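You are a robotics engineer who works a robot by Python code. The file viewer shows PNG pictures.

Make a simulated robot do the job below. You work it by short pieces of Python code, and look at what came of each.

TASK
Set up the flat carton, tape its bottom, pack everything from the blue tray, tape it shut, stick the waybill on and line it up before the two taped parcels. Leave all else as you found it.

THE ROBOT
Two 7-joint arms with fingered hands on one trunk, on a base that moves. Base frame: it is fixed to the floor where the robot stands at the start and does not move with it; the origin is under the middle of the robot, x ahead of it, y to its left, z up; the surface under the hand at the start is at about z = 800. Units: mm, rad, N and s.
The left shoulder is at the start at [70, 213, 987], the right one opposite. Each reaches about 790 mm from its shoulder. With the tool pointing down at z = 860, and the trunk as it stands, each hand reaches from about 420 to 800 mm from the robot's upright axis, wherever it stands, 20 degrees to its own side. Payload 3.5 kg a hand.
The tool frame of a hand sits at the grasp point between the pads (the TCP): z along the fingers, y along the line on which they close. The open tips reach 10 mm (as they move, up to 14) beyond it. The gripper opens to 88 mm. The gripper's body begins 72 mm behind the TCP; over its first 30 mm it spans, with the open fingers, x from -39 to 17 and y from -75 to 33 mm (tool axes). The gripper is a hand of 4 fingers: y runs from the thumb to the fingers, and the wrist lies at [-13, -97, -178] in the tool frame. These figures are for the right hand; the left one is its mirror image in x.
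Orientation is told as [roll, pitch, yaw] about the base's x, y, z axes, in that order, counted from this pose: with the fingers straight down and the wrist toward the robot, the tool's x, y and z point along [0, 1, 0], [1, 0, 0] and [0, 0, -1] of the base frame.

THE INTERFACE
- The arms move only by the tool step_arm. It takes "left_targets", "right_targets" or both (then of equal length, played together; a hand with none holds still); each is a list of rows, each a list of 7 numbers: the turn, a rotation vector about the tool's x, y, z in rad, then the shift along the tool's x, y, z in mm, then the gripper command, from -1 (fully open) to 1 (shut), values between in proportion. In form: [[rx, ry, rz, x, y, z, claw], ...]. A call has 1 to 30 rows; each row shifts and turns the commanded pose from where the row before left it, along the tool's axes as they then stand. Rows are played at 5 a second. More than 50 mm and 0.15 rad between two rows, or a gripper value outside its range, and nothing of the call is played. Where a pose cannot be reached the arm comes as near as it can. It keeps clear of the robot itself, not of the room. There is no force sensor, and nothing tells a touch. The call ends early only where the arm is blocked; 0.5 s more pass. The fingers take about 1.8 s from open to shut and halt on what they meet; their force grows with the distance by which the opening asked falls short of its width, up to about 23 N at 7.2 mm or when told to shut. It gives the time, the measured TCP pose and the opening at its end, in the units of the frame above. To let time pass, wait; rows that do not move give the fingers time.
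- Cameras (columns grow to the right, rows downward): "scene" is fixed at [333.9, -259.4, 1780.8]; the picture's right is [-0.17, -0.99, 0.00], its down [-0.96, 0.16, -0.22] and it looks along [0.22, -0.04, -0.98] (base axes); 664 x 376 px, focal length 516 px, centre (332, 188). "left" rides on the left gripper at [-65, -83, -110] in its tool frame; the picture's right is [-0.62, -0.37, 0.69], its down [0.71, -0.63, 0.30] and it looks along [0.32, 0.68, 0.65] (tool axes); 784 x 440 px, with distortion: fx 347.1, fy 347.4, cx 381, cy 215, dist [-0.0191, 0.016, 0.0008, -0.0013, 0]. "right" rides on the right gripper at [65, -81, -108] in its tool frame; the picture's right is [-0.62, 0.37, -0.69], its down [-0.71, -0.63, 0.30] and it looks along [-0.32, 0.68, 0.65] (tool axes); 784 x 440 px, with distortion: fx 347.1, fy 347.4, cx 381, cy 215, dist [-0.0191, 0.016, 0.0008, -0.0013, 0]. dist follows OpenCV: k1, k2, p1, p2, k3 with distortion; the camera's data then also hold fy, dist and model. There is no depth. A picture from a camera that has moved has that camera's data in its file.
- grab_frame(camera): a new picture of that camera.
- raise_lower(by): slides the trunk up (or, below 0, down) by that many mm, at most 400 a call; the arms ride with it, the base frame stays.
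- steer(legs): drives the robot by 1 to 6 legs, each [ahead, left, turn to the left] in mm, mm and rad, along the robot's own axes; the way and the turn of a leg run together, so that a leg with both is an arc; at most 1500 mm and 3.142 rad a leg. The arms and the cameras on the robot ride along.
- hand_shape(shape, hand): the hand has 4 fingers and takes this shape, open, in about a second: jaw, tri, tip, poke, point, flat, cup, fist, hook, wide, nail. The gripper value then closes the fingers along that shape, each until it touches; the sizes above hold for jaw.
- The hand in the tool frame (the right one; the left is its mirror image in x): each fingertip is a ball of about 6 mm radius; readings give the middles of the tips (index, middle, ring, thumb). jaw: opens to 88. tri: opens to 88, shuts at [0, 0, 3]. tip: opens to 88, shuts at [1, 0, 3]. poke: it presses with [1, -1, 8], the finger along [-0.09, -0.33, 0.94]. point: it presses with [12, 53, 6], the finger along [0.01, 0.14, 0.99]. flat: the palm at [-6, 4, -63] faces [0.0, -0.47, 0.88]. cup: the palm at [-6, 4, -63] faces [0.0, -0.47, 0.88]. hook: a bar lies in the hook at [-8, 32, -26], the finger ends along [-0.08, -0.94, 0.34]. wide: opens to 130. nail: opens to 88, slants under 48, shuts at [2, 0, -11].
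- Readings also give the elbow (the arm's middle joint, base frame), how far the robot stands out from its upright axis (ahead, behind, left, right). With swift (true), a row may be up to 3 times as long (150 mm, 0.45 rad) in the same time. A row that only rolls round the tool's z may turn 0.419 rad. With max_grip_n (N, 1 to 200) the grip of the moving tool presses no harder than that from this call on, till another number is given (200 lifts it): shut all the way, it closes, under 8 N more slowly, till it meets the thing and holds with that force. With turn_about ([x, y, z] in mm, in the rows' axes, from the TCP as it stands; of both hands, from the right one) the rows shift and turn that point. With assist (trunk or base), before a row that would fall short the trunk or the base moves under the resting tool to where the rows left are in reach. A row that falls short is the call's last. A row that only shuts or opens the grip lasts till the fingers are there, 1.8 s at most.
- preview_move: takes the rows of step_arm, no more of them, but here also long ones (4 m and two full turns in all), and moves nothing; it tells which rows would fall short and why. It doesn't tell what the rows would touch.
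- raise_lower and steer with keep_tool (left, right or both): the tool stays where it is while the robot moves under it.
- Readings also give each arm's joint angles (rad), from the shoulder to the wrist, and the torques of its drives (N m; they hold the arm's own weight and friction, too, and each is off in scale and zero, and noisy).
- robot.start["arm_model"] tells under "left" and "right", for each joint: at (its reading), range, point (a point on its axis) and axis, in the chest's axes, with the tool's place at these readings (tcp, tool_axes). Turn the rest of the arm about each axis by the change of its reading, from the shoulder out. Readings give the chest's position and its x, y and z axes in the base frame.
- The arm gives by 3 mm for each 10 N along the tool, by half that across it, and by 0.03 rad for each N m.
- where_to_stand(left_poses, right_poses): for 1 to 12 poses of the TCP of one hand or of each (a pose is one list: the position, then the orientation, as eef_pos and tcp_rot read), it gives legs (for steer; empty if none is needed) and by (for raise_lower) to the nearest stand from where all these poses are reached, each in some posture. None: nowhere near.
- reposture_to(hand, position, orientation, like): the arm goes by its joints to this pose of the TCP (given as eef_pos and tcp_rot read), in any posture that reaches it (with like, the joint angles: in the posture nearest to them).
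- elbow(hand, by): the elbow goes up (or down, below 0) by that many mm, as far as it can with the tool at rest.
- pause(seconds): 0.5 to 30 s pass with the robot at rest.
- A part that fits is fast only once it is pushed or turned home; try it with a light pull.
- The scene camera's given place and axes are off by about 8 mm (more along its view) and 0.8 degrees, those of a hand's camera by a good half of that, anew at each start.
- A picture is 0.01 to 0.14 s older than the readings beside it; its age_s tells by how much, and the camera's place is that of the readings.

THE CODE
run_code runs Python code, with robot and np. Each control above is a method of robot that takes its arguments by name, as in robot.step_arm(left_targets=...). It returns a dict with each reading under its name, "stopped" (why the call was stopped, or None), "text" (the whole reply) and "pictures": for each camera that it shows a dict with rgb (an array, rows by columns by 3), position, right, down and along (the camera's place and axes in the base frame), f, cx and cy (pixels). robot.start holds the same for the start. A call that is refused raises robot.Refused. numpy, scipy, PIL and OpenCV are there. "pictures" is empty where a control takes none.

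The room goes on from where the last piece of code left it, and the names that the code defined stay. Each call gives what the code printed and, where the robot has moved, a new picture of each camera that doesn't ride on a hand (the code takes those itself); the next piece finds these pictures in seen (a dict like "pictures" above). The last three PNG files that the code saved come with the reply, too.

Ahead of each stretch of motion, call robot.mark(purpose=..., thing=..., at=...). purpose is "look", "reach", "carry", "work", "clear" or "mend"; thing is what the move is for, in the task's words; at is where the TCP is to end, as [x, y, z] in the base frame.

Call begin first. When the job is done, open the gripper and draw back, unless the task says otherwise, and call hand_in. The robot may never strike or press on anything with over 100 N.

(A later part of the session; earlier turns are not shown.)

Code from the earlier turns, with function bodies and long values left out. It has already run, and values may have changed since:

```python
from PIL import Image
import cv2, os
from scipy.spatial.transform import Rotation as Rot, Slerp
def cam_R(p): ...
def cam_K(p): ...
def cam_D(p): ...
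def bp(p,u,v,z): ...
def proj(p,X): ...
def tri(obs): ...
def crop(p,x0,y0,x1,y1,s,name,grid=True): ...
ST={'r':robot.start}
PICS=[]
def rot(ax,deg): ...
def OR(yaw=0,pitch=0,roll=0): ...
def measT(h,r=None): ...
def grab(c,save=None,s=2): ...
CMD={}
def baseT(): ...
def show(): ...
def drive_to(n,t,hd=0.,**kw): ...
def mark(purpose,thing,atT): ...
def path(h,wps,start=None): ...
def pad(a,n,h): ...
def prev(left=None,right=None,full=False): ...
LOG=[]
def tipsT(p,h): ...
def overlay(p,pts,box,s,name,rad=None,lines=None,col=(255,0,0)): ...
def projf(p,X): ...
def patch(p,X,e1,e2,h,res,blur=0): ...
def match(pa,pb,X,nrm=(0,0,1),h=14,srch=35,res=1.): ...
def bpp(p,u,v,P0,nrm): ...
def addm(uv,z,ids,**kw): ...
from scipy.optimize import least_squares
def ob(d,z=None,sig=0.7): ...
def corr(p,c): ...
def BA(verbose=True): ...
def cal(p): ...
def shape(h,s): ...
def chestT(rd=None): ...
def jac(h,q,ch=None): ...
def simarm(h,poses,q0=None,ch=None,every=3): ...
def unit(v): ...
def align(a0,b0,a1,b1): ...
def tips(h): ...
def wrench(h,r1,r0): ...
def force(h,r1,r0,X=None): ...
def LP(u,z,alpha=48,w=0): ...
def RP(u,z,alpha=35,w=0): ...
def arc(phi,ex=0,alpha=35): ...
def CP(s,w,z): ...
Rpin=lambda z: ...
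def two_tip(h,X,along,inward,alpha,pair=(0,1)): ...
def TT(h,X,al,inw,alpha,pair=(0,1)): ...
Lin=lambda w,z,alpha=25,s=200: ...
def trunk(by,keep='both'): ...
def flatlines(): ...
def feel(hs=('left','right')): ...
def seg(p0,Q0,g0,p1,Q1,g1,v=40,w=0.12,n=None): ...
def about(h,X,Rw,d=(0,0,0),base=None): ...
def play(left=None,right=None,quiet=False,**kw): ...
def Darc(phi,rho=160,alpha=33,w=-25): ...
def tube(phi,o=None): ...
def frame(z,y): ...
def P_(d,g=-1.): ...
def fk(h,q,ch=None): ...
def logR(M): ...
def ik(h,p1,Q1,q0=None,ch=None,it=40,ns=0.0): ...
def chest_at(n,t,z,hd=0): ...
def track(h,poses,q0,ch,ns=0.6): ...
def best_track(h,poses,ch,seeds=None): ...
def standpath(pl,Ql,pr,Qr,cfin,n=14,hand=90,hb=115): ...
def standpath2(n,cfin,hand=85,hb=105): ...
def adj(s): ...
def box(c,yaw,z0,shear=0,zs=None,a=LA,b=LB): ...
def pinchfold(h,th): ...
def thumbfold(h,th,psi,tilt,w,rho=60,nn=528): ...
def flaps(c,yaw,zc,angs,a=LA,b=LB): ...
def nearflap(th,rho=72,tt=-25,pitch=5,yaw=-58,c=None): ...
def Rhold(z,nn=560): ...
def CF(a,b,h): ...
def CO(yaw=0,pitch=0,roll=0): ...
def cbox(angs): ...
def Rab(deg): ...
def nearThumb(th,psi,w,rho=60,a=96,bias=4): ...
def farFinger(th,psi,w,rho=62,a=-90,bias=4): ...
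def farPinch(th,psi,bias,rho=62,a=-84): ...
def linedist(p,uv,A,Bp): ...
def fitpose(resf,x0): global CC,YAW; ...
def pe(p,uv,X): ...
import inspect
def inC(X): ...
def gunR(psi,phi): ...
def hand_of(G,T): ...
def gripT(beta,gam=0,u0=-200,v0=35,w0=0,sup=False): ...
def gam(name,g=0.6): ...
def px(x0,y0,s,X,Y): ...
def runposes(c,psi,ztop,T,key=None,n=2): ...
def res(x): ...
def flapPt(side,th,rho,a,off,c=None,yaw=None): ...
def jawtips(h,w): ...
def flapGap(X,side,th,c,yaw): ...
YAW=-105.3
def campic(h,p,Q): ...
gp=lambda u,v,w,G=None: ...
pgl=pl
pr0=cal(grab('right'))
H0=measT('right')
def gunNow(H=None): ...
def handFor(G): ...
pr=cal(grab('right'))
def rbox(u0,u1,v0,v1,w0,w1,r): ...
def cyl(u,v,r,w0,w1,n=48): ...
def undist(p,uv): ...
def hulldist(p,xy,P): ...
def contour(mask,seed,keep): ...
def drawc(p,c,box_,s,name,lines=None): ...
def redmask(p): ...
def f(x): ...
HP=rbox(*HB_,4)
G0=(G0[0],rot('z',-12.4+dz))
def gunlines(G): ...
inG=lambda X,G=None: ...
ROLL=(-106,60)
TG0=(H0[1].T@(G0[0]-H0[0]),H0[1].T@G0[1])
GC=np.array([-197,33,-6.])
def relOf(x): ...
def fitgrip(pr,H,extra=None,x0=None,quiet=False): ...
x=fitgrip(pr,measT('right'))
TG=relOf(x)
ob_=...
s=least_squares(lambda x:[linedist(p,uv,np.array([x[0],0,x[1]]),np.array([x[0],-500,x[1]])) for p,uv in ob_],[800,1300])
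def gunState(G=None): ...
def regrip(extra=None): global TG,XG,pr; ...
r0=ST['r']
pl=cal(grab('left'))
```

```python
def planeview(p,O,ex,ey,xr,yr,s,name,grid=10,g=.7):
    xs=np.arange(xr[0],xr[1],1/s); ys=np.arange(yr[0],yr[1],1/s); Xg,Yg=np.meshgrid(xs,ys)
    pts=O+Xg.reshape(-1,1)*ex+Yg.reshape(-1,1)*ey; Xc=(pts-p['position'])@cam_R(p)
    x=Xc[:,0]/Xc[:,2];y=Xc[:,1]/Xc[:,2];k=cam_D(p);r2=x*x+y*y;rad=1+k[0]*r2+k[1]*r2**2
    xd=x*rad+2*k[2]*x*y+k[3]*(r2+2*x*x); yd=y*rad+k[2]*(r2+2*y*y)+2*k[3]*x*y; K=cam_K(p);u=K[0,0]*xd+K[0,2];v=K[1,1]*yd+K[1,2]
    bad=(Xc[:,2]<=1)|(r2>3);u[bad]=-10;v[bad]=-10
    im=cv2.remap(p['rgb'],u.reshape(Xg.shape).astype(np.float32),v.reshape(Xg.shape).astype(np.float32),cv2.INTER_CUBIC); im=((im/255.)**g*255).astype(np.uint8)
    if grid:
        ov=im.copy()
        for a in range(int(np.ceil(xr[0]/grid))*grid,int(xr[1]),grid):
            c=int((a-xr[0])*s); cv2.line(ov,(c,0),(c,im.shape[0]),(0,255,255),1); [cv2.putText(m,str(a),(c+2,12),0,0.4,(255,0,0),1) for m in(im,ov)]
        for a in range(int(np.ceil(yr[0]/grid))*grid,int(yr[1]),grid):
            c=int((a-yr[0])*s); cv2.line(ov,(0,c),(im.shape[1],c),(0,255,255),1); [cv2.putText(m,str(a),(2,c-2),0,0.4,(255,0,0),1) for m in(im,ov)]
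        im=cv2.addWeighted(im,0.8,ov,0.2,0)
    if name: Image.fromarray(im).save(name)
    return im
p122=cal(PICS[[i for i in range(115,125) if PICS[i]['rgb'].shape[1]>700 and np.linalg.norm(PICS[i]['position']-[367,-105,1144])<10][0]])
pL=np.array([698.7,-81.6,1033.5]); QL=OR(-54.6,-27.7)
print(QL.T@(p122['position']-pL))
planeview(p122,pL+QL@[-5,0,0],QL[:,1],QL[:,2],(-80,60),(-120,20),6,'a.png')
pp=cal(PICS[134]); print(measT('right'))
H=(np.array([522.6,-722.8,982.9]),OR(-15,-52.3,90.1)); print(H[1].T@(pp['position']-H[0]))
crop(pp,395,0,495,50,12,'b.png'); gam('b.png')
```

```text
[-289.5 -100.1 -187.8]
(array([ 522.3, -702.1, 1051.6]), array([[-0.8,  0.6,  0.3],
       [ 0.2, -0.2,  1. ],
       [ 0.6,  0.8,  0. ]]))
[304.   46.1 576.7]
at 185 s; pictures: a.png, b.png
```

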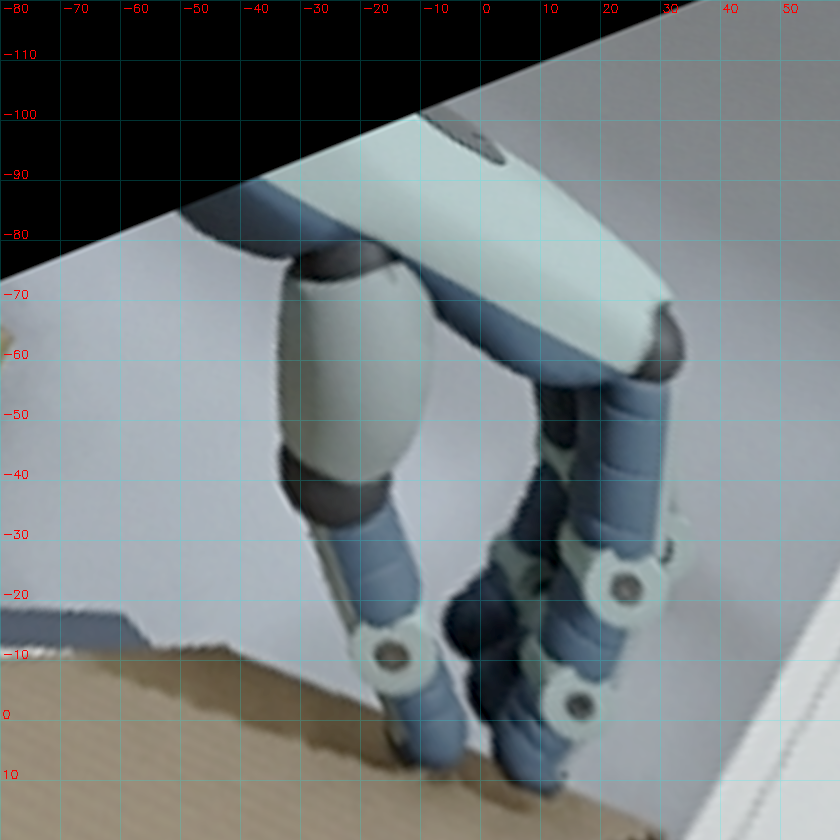

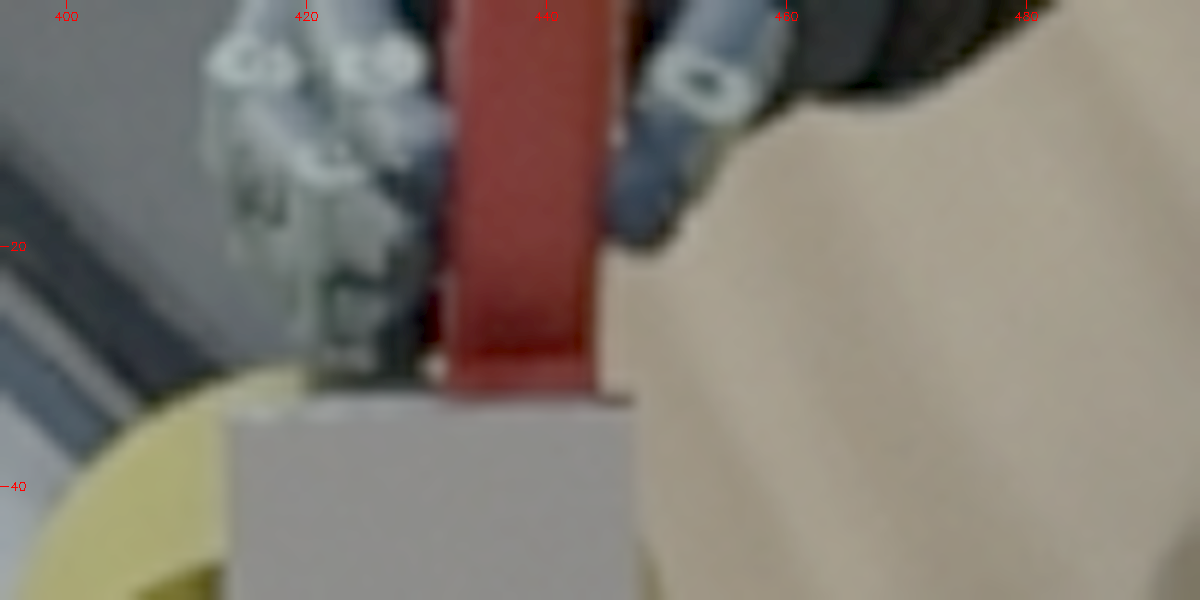

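```python
def gunHand(a,h,phi,dl,b=0,rv=None,dpsi=0,tilt=0):
    """hand pose for roller centre at carton (a,b,h), gun elevation phi, grip deflection dl"""
    x=XG.copy(); x[2]=dl
    if rv is not None: x[1]=rv
    t=relOf(x); Rg=rot('z',YAW+90+dpsi)@rot('x',tilt)@gunR(0,phi); Q=Rg@t[1].T
    return dict(p=CF(a,b,h)-Q@t[0],R=Q,g=1)
key=[(165,-48,82,-14),(143,-48,82,-14),(143,-48,82,4),(143,0,80,0),(125,15,55,3),(30,15,52,3),(-125,15,30,3),(-143,0,25,0),(-143,-65,25,-5),(-143,-65,52,-15)]
for bn,cz in ((-5,1215),(25,1215),(25,1170),(25,1260)):
    ps_=[(w['p'],w['R'],1) for w in [gunHand(*k) for k in key]]
    ch=chest_at(bn+7,-200,cz); q,e,P=ik('right',*ps_[0][:2],np.array([1.3,.3,1.5,1.3,-.4,0,-.6]),ch,ns=.6); o=track('right',ps_,q,ch); print(bn,cz,round(o[1],1),round(o[2],2),o[3])
    if bn==25 and cz==1215:
        for q in o[0]: print(np.round(q,2).tolist(),fk('right',q,ch)[2][3])
    o=track('left',[(CF(-104,0,z),CO(0,-3),0) for z in(60,8)]+[(CF(0,-60,15),CO(30,-28),0)],np.array(ST['r']['left_joint angles']),ch); print(' left',round(o[1],1),round(o[2],2),o[3],[np.round(fk('left',q,ch)[2][3]) for q in o[0]])
```

```text
-5 1215 0.1 0.03 (0, 4)
 left 0.0 0.72 (2, 4) [array([ 295.,  141., 1360.]), array([ 311.,  138., 1335.]), array([ 311.,  185., 1225.])]
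25 1215 0.0 0.27 (6, 5)
[1.31, 0.17, 1.59, 0.82, -0.39, -0.08, -0.52] [ 386.2 -432.8 1140.5]
[1.31, 0.23, 1.57, 1.0, -0.4, 0.02, -0.55] [ 383.8 -453.2 1139.5]
[1.35, 0.29, 1.65, 1.13, -0.13, 0.17, -0.31] [ 384.6 -468.9 1153.8]
[1.42, 0.31, 1.65, 1.2, -0.13, 0.2, -0.36] [ 386.7 -476.  1174.1]
[1.35, 0.39, 1.48, 1.57, -0.59, 0.36, -0.86] [ 376.8 -497.6 1151.2]
[1.28, 0.37, 1.4, 1.9, -0.85, 0.55, -1.24] [ 372.5 -492.2 1129.7]
[0.77, 0.09, 1.24, 2.14, -1.2, 0.19, -2.38] [ 300.6 -412.7  996.9]
[0.62, 0.13, 1.27, 2.08, -1.05, -0.0, -2.5] [ 265.8 -423.   969.7]
[0.55, 0.17, 1.25, 1.87, -1.03, -0.22, -2.42] [ 246.8 -434.6  958.6]
[0.64, 0.21, 1.43, 2.06, -0.97, 0.11, -2.2] [ 273.6 -445.9  977.2]
 left 0.0 0.66 (0, 1) [array([ 309.,  155., 1372.]), array([ 327.,  151., 1347.]), array([ 324.,  206., 1241.])]
25 1170 0.0 0.21 (6, 5)
 left 0.0 0.57 (0, 1) [array([ 294.,  156., 1343.]), array([ 311.,  154., 1324.]), array([ 315.,  211., 1221.])]
25 1260 0.3 0.29 (6, 5)
 left 0.0 0.76 (0, 1) [array([ 324.,  152., 1396.]), array([ 342.,  146., 1367.]), array([ 331.,  199., 1258.])]
at 185 s; pictures: none, as the robot has not moved
```

```python
w=gunHand(150,40,82,-16,b=130); off=np.array([30,210,0])
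mark('carry','tape gun',w['p'])
R=path('right',[dict(p=w['p']-off,R=w['R'],v=22,w=.07)])
r=prev(None,R)
if 'every row is in reach' in r:
    play(None,R,quiet=True); drive_to(25,-200); show(); regrip()
    ps=cal(grab('scene')); pl=cal(grab('left','l.png'))
    overlay(ps,None,(200,40,500,310),4,'s.png',lines=cbox((90,90,45,43))+gunlines(gunNow()))
```

```text
every row is in reach
right fingertips at the last pose, as now bent (base frame): [[506.0, -662.0, 1242.0], [507.0, -664.0, 1232.0], [507.0, -669.0, 1218.0], [483.0, -647.0, 1229.0]]
left [ 585.1   24.  1113.7] rpy [ -0.1 -10.  -75. ] w 81.5 jaw elb [ 283.   206.5 1351.5]  err [0. 0. 0.] [0. 0. 0.]
right [ 712.1 -246.5 1234.6] rpy [ 86.9 -25.5 -15.4] w 12.2 jaw elb [ 340.8 -561.4 1139. ]  err [0. 0. 0.] [0. 0. 0.]
t 192.3 base [27.277, -195.518, -0.002] chest z 1213.2 stopped None
grip rot uvw [ -3.9   5.5 -27.1] shift [ 3.4 -2.5  0. ] res 0.46 
roller [ 668.5 -237.8 1031.8] psi -12.0 phi 93.1 tilt -1.7
at 193 s; pictures: scene, l.png, s.png
```

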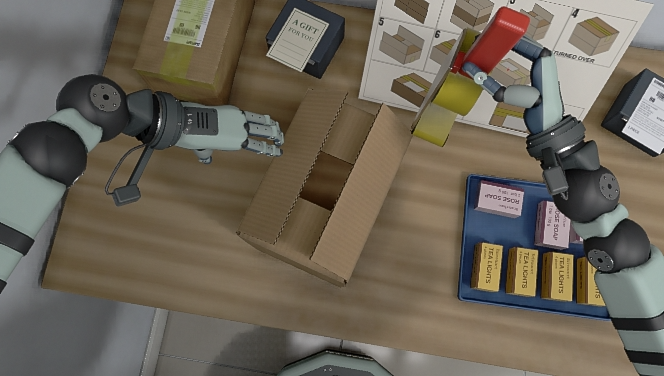

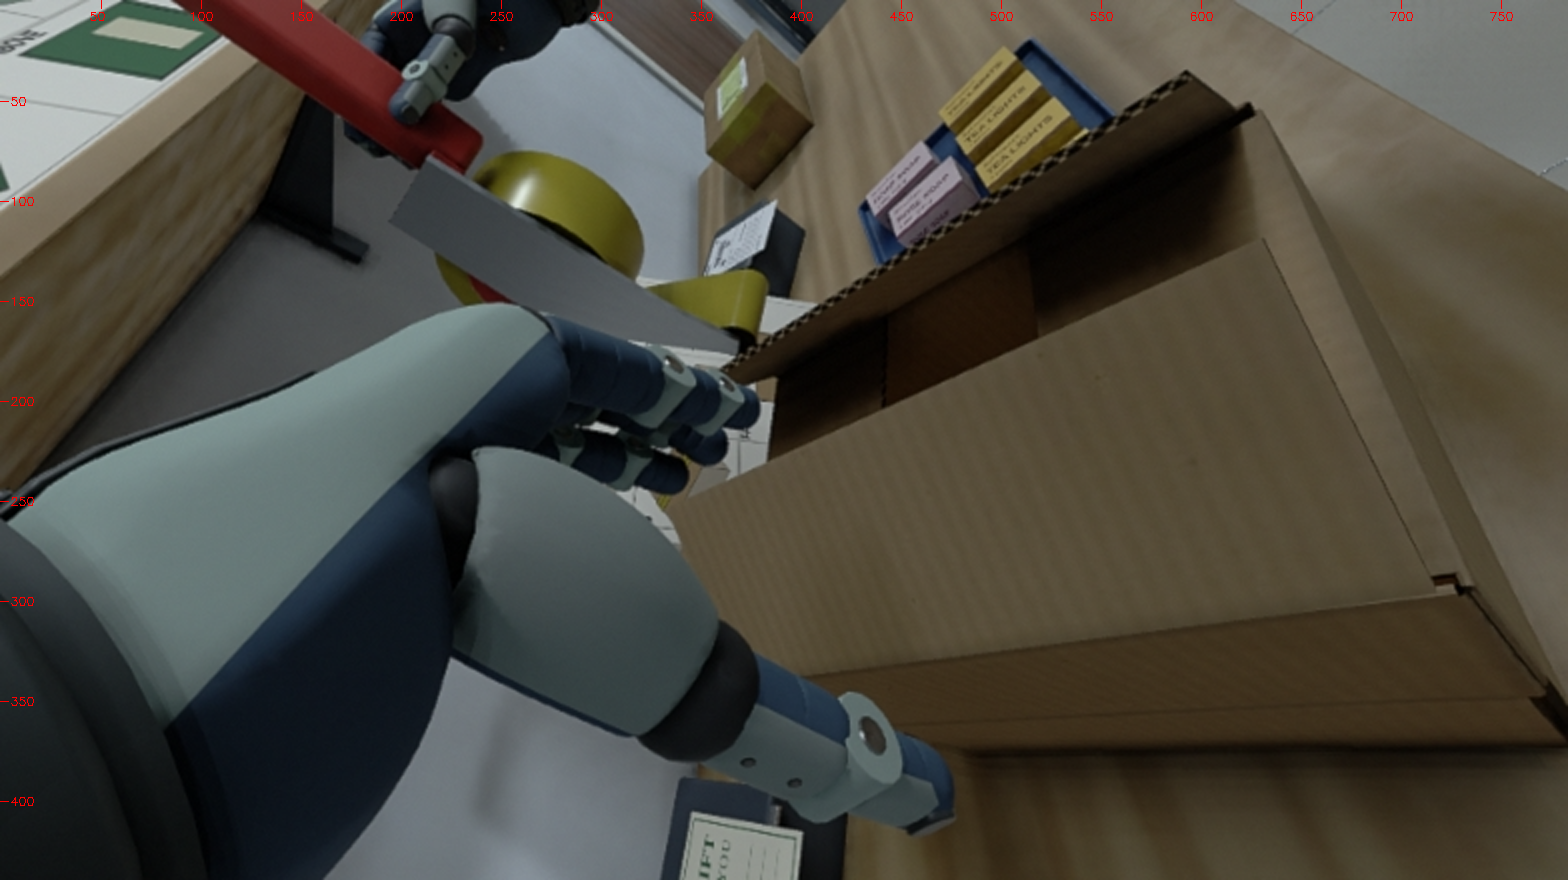

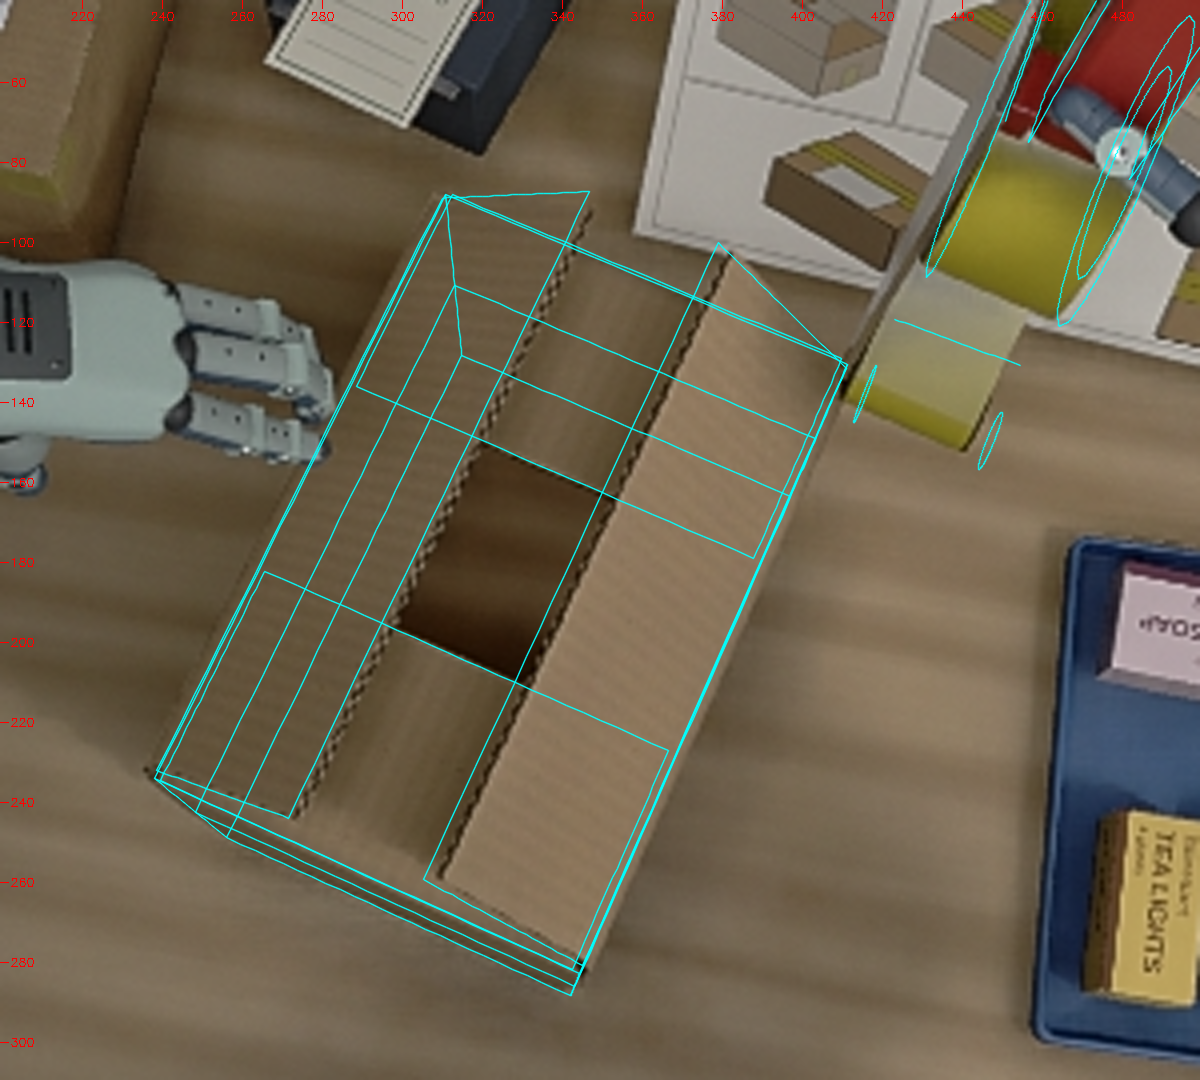

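```python
print(ST['r']['right_fingertips'],ST['r']['right_grip_width'])
crop(pl,130,0,290,110,8,'l.png'); gam('l.png')
overlay(pr,None,(100,0,700,440),2,'r.png',lines=gunlines(gunNow()))
crop(ps,440,0,570,110,9,'s.png')
print([l for l in ST['r']['text'].split('\n')][:40])
print([ (k,[l for l in r_['text'].split('\n') if l.split(':')[0] not in robot.start and 'joints allow' not in l]) for k,r_ in enumerate(LOG[-6:])])
```

```text
[[1.1, 15.5, 3.6], [-8.9, 10.8, 2.4], [-23.0, 3.6, -2.2], [1.9, -16.3, 1.8]] 12.2
['time: 192.3', 'left_eef_pos: [560.8, -168.5, 1113.7]', 'left_tcp_rot: [-0.002, -0.174, -1.641]', 'left_grip_width: 81.5', 'left_shape: jaw', 'left_fingertips: [[-5.3, 48.2, 2.8], [8.6, 49.3, 3.5], [22.9, 50.6, 0.7], [-0.3, -50.4, 1.0]]', 'left_joint angles: [2.33, 0.745, 0.559, 1.431, 0.14, -0.941, -1.573]', 'left_joint torques: [13.79, -3.94, 5.6, -3.01, -0.85, 0.07, 0.05]', 'left_elbow: [334.9, 102.7, 1351.5]', 'right_eef_pos: [592.5, -465.6, 1234.6]', 'right_tcp_rot: [1.517, -0.445, -0.601]', 'right_grip_width: 12.2', 'right_shape: jaw', 'right_fingertips: [[1.1, 15.5, 3.6], [-8.9, 10.8, 2.4], [-23.0, 3.6, -2.2], [1.9, -16.3, 1.8]]', 'right_joint angles: [1.215, 0.641, 2.049, 1.454, -0.017, 0.012, -0.717]', 'right_joint torques: [20.71, 1.79, 10.2, 4.82, -2.91, -0.48, 0.23]', 'right_elbow: [138.7, -641.9, 1139.0]', 'trunk travel left (down, up): [-777.0, 63.0]', 'robot x, y, heading: [-38.1, -193.7, -0.335]', 'stands out: [722.0, 265.0, 478.0, 444.0]', 'chest position: [-30.4, -194.4, 1213.2]', 'chest axes: [[0.9441, -0.3298, -0.0045], [0.3298, 0.9441, -0.0007], [0.0045, -0.0008, 1.0]]']
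[(0, []), (1, []), (2, []), (3, []), (4, []), (5, [])]
at 193 s; pictures: l.png, r.png, s.png
```

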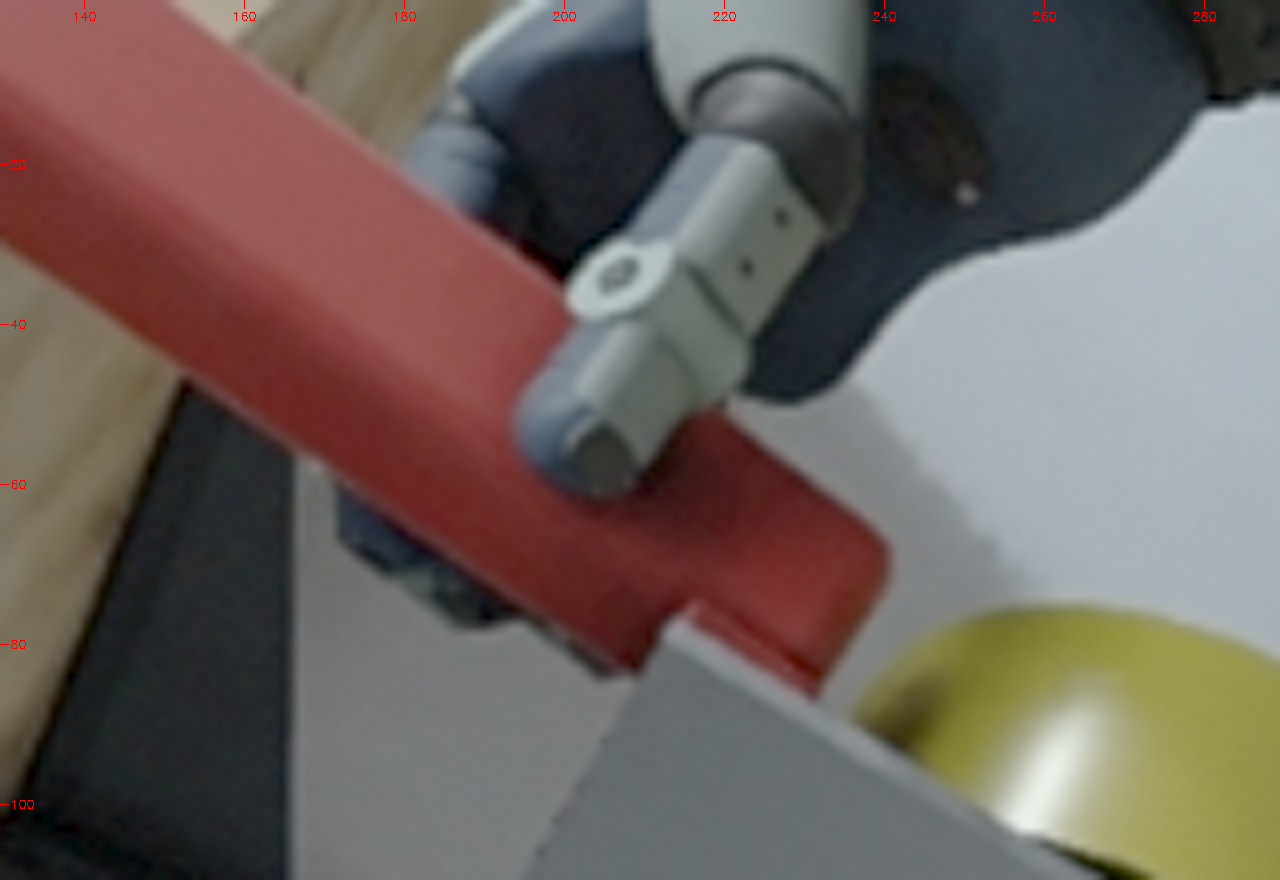

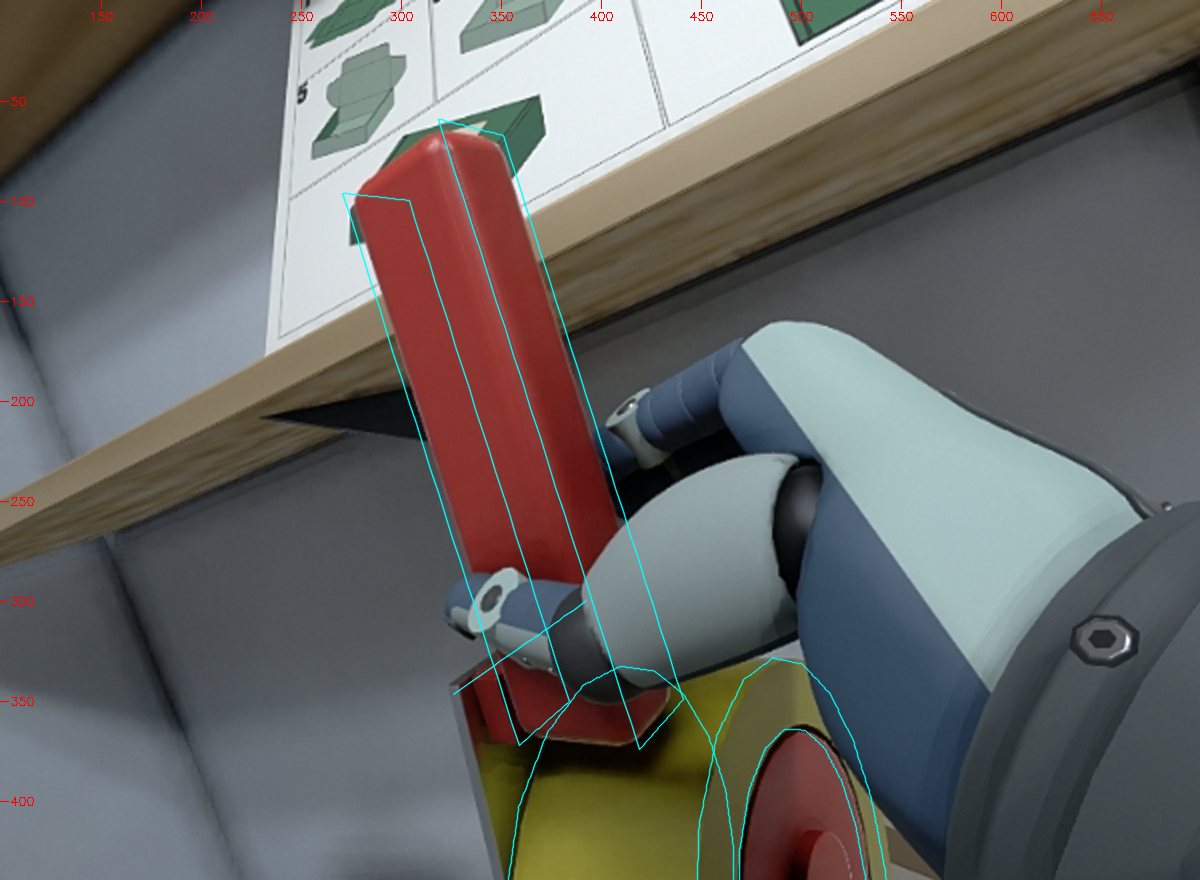

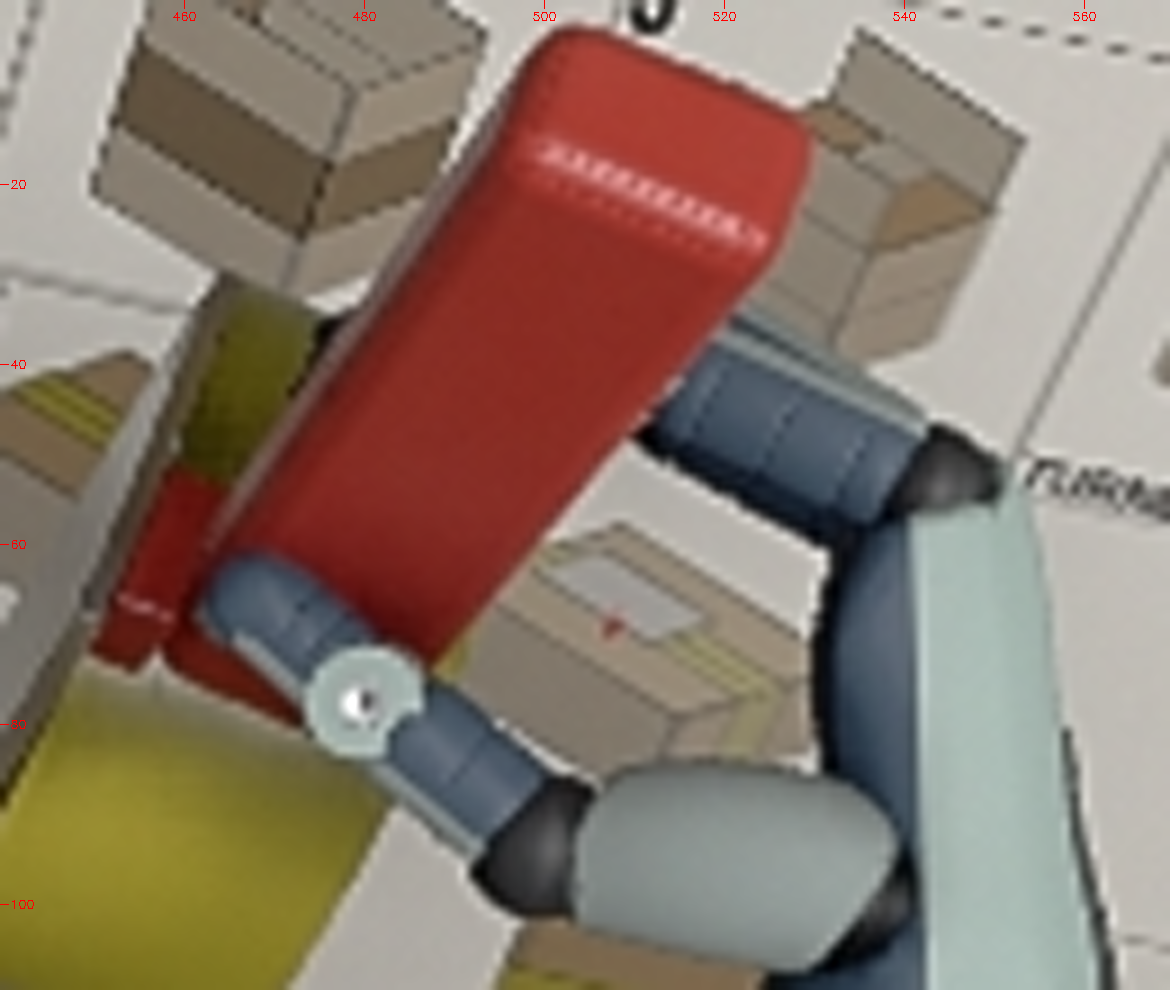

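```python
def straddle(th,a=-103,rho=64,bias=None,pitch=0,b=0,yaw=0,roll=0):
    t=np.radians(th); half=89-rho*np.sin(t)+6*np.cos(t); w=min(88,2*half-12)
    bias=11*max(0,th-45)/45 if bias is None else bias
    return dict(p=CF(a,b,2+rho*np.cos(t)+7.5*np.sin(t)+3-bias),R=CO(yaw,pitch,roll),g=1-2*w/88)
w0=straddle(43,pitch=-5,b=3); 
L=path('left',[dict(p=w0['p']+[0,10,35],R=w0['R'],g=-1,v=30),dict(**w0,n=2)]+[dict(**straddle(th,pitch=pt,b=b),n=2) for th,pt,b in((52,-3,2),(62,-1,1),(72,0,0),(82,0,0),(90,0,0))])
r=prev(L,None)
if 'every row is in reach' in r:
    mark('work','hold both long bottom flaps shut',L[-1][0])
    play(L[:-10],quiet=True); r0=ST['r']; play(L[-10:]); feel(['left']); print(inC(tips('left')))
ps=cal(grab('scene')); pl=cal(grab('left'))
overlay(ps,None,(200,40,500,310),4,'s.png',lines=cbox((None,None,90,90))[:3]+cbox((None,None,90,90))[-2:])
crop(pl,0,0,784,440,2,'l.png')
```

```text
every row is in reach
left fingertips at the last pose, as now bent (base frame): [[419.0, -259.0, 990.0], [430.0, -268.0, 990.0], [441.0, -276.0, 993.0], [479.0, -181.0, 992.0]]
left [ 499.2  -64.3 1003.5] rpy [   0.5    0.3 -105.3] w 65.0 jaw elb [ 325.6  139.3 1361.7]  err [ 2.  -1.9  9. ] [ 0.1 -0.6 -0. ]
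right [ 710.1 -248.  1235.9] rpy [ 87.  -25.3 -15.3] w 11.5 jaw elb [ 337.2 -564.1 1137.4]  err [-2.  -1.5  1.3] [0.1 0.1 0.2]
t 200.5 base [27.277, -195.518, -0.002] chest z 1213.9 stopped None
left F [  1.2  -1.5 -18.6] tips [485.1 -98.  998.8] [ 497.7 -103.8 1000.1] [ 511.8 -103.8 1003.9] [507.4 -31.4 999.6]
[[-105.4   37.5    5.8]
 [ -91.7   39.8    7.1]
 [ -78.    36.    10.9]
 [-101.4  -32.6    6.6]]
at 200 s; pictures: scene, s.png, l.png
```

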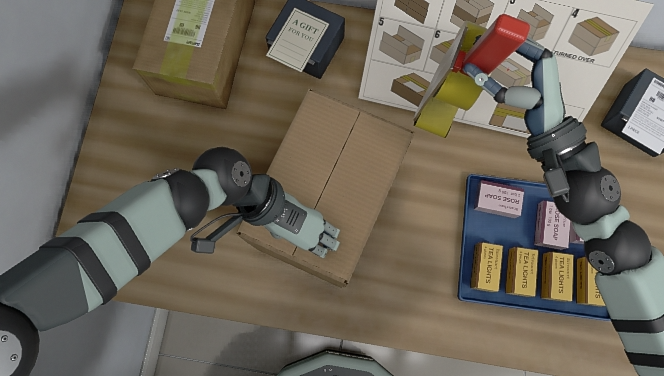

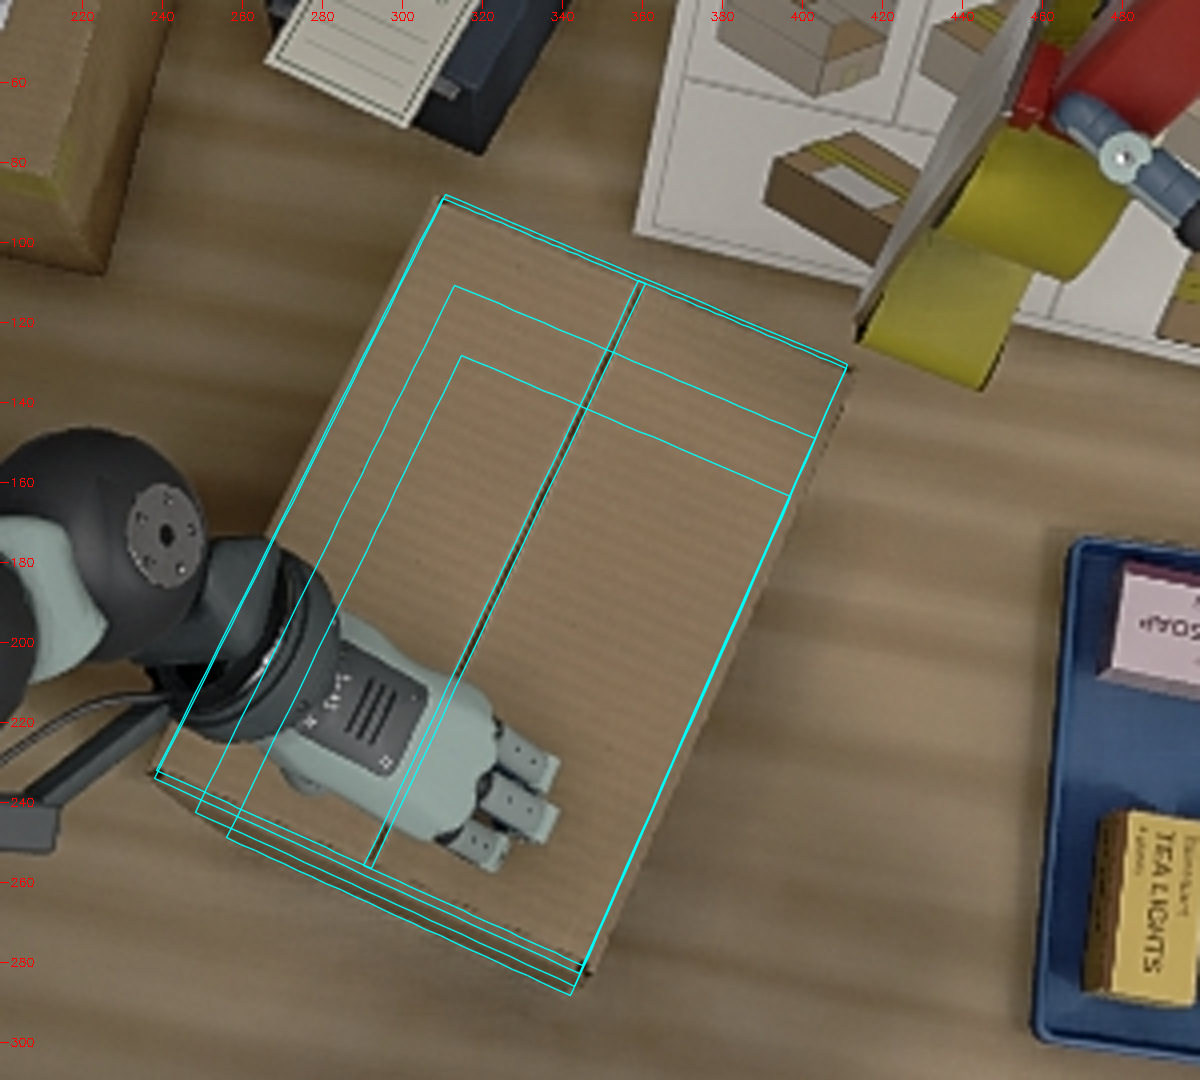

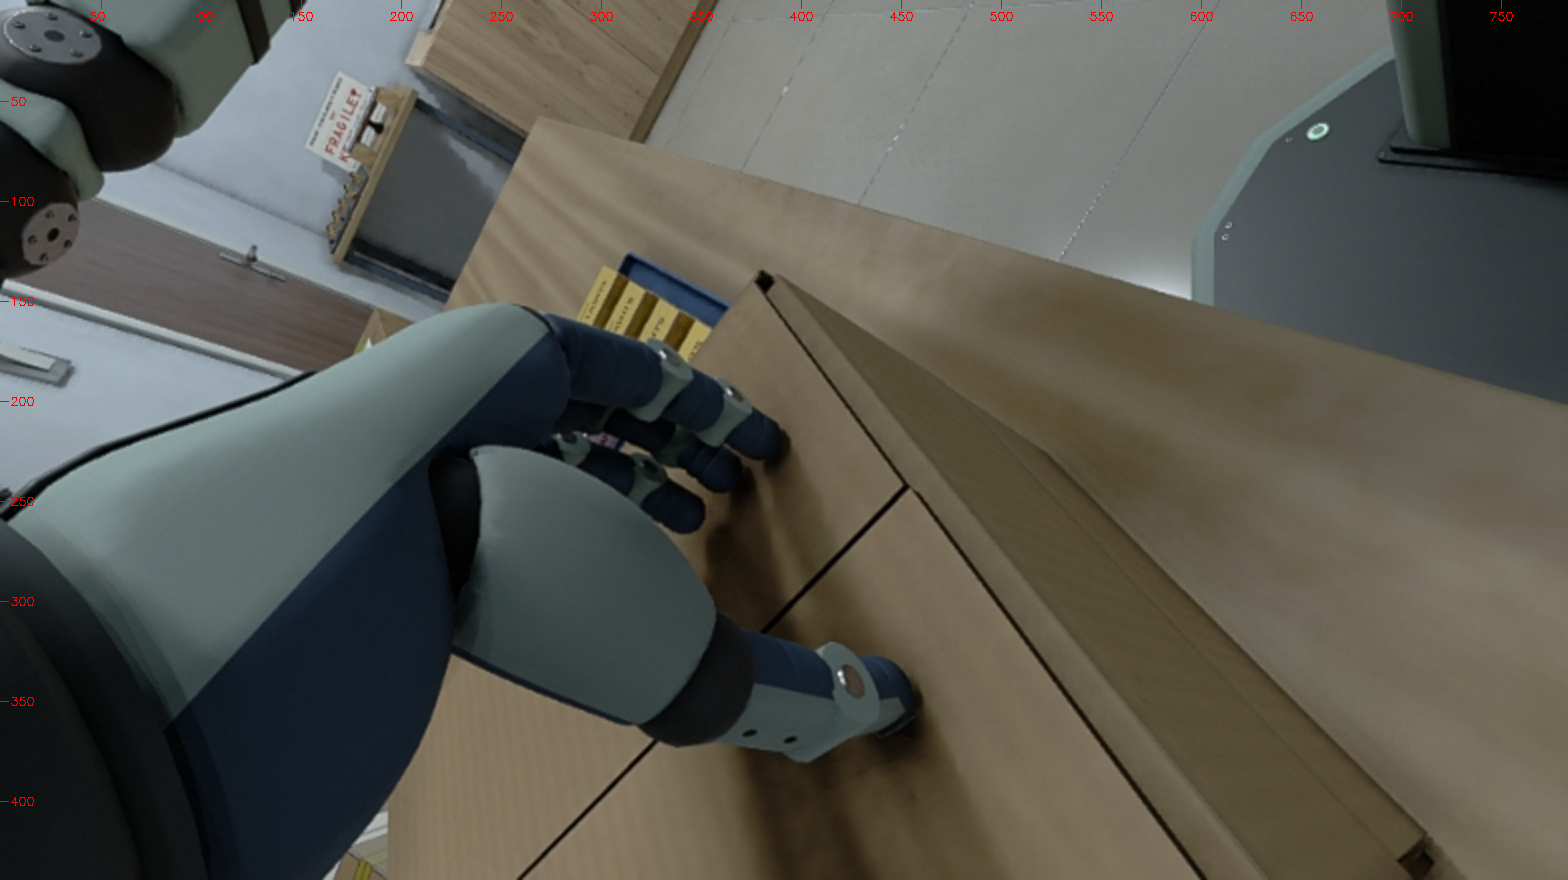

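```python
regrip(); print(ST['r']['right_fingertips'])
ps=cal(grab('scene')); overlay(ps,None,(380,0,560,160),6,'s.png',lines=gunlines(gunNow())); crop(ps,380,0,560,160,6,'s2.png')
print('seam', inC(bp(ps,*px(200,40,4,641,285),994)),inC(bp(ps,*px(200,40,4,370,864),994)),inC(bp(pl,454,243,994)),inC(bp(pl,260,439,994)))
```

```text
grip rot uvw [ -6.7   7.3 -19.8] shift [ 6.2 -2.2 -2.1] res 0.41 
roller [ 692.6 -240.8 1026.8] psi -8.4 phi 86.0 tilt -2.6
[[2.7, 15.0, 3.8], [-8.5, 11.9, 3.0], [-23.1, 7.5, -1.6], [-0.2, -16.2, 2.4]]
seam [127.6  -0.    1. ] [-127.     0.3    1. ] [-128.6   -1.4    1. ] [31.3 -1.4  1. ]
at 200 s; pictures: s.png, s2.png
```

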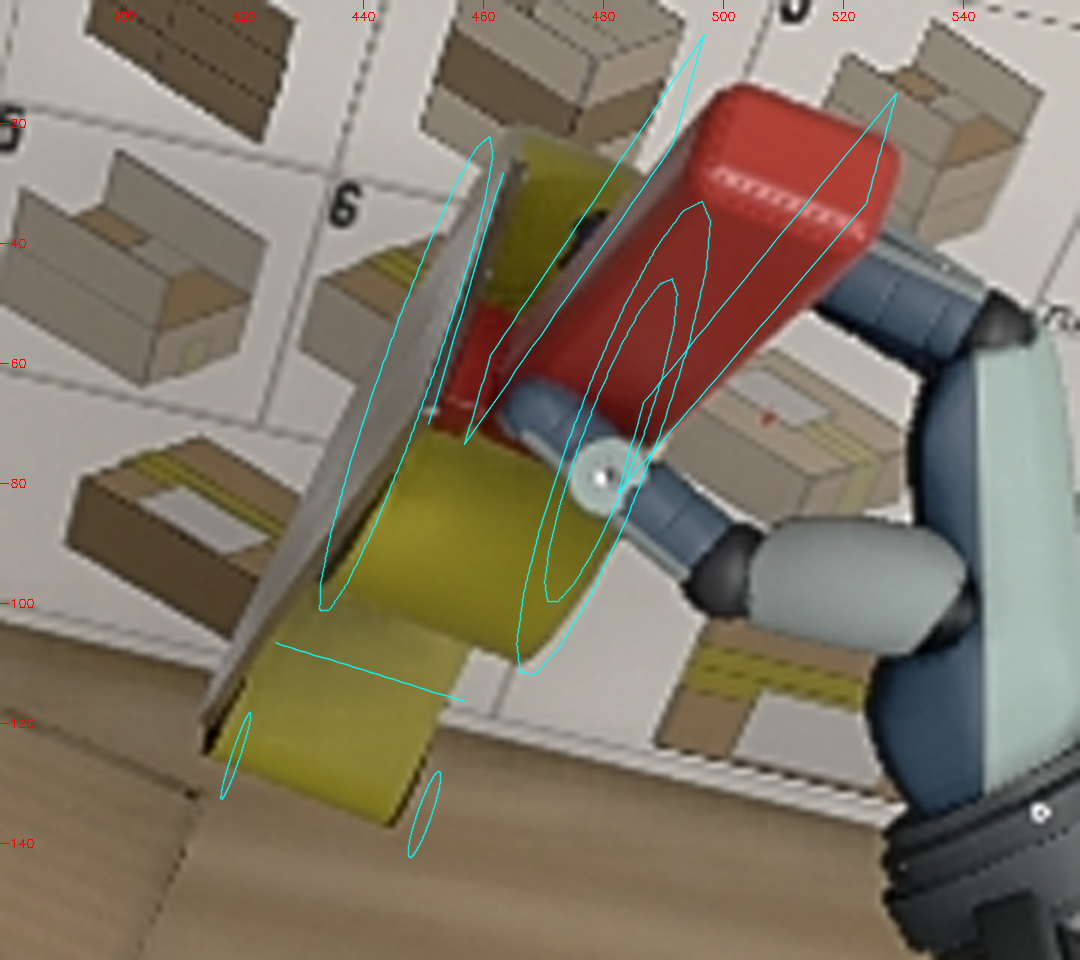

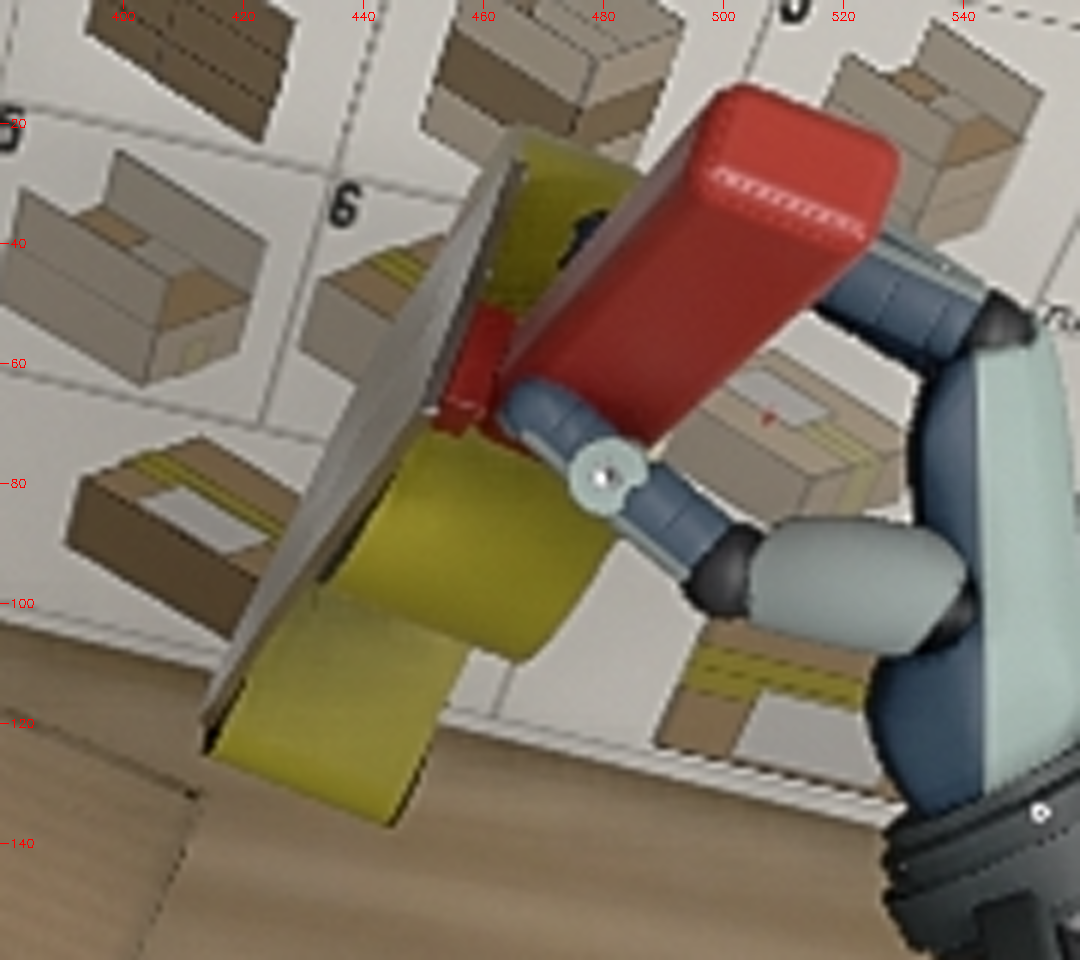

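```python
RLP=cyl(0,0,11.5,-25.5,25.5); ROP=cyl(*ROLL,54,-24,24)
def edges(p,pts,P,wt=1.): 
    xy=undist(p,pts); return lambda G: wt*hulldist(p,xy,G[0]+P@G[1].T)
S=lambda X,Y:px(380,0,6,X,Y)
e1=edges(ps,[S(215,757),S(300,791),S(385,825),S(405,800),S(420,765)],RLP,2); e2=edges(ps,[S(400,615),S(510,658),S(560,620),S(605,550),S(530,128),S(620,162)],ROP,2)
e3=edges(ps,[S(760,85),S(860,123),S(900,170),S(860,255),S(700,110),S(600,230),S(750,355)],HP,1)
ex=lambda G:[e1(G),e2(G),e3(G)]
x=fitgrip(pr,measT('right'),ex); TG=relOf(x); XG=x; print(gunState())
overlay(ps,None,(380,0,560,160),6,'s.png',lines=gunlines(gunNow()))
overlay(pr,None,(100,0,700,440),2,'r.png',lines=gunlines(gunNow()))
```

```text
grip rot uvw [ -1.9   8.2 -18. ] shift [ 7.3 -2.  -2.2] res 0.53 [-1.4 -1.6 -0.6  0.9  1.2 -1.7 -1.8  1.6  2.  -0.7 -0.  -0.2  0.2  2.3  2.5 -1.9 -1.2  1.4]
(array([ 701.7, -234.3, 1025.5]), np.float64(-12.667952715138522), np.float64(84.09164764986758), np.float64(-4.604682342882819))
at 200 s; pictures: s.png, r.png
```

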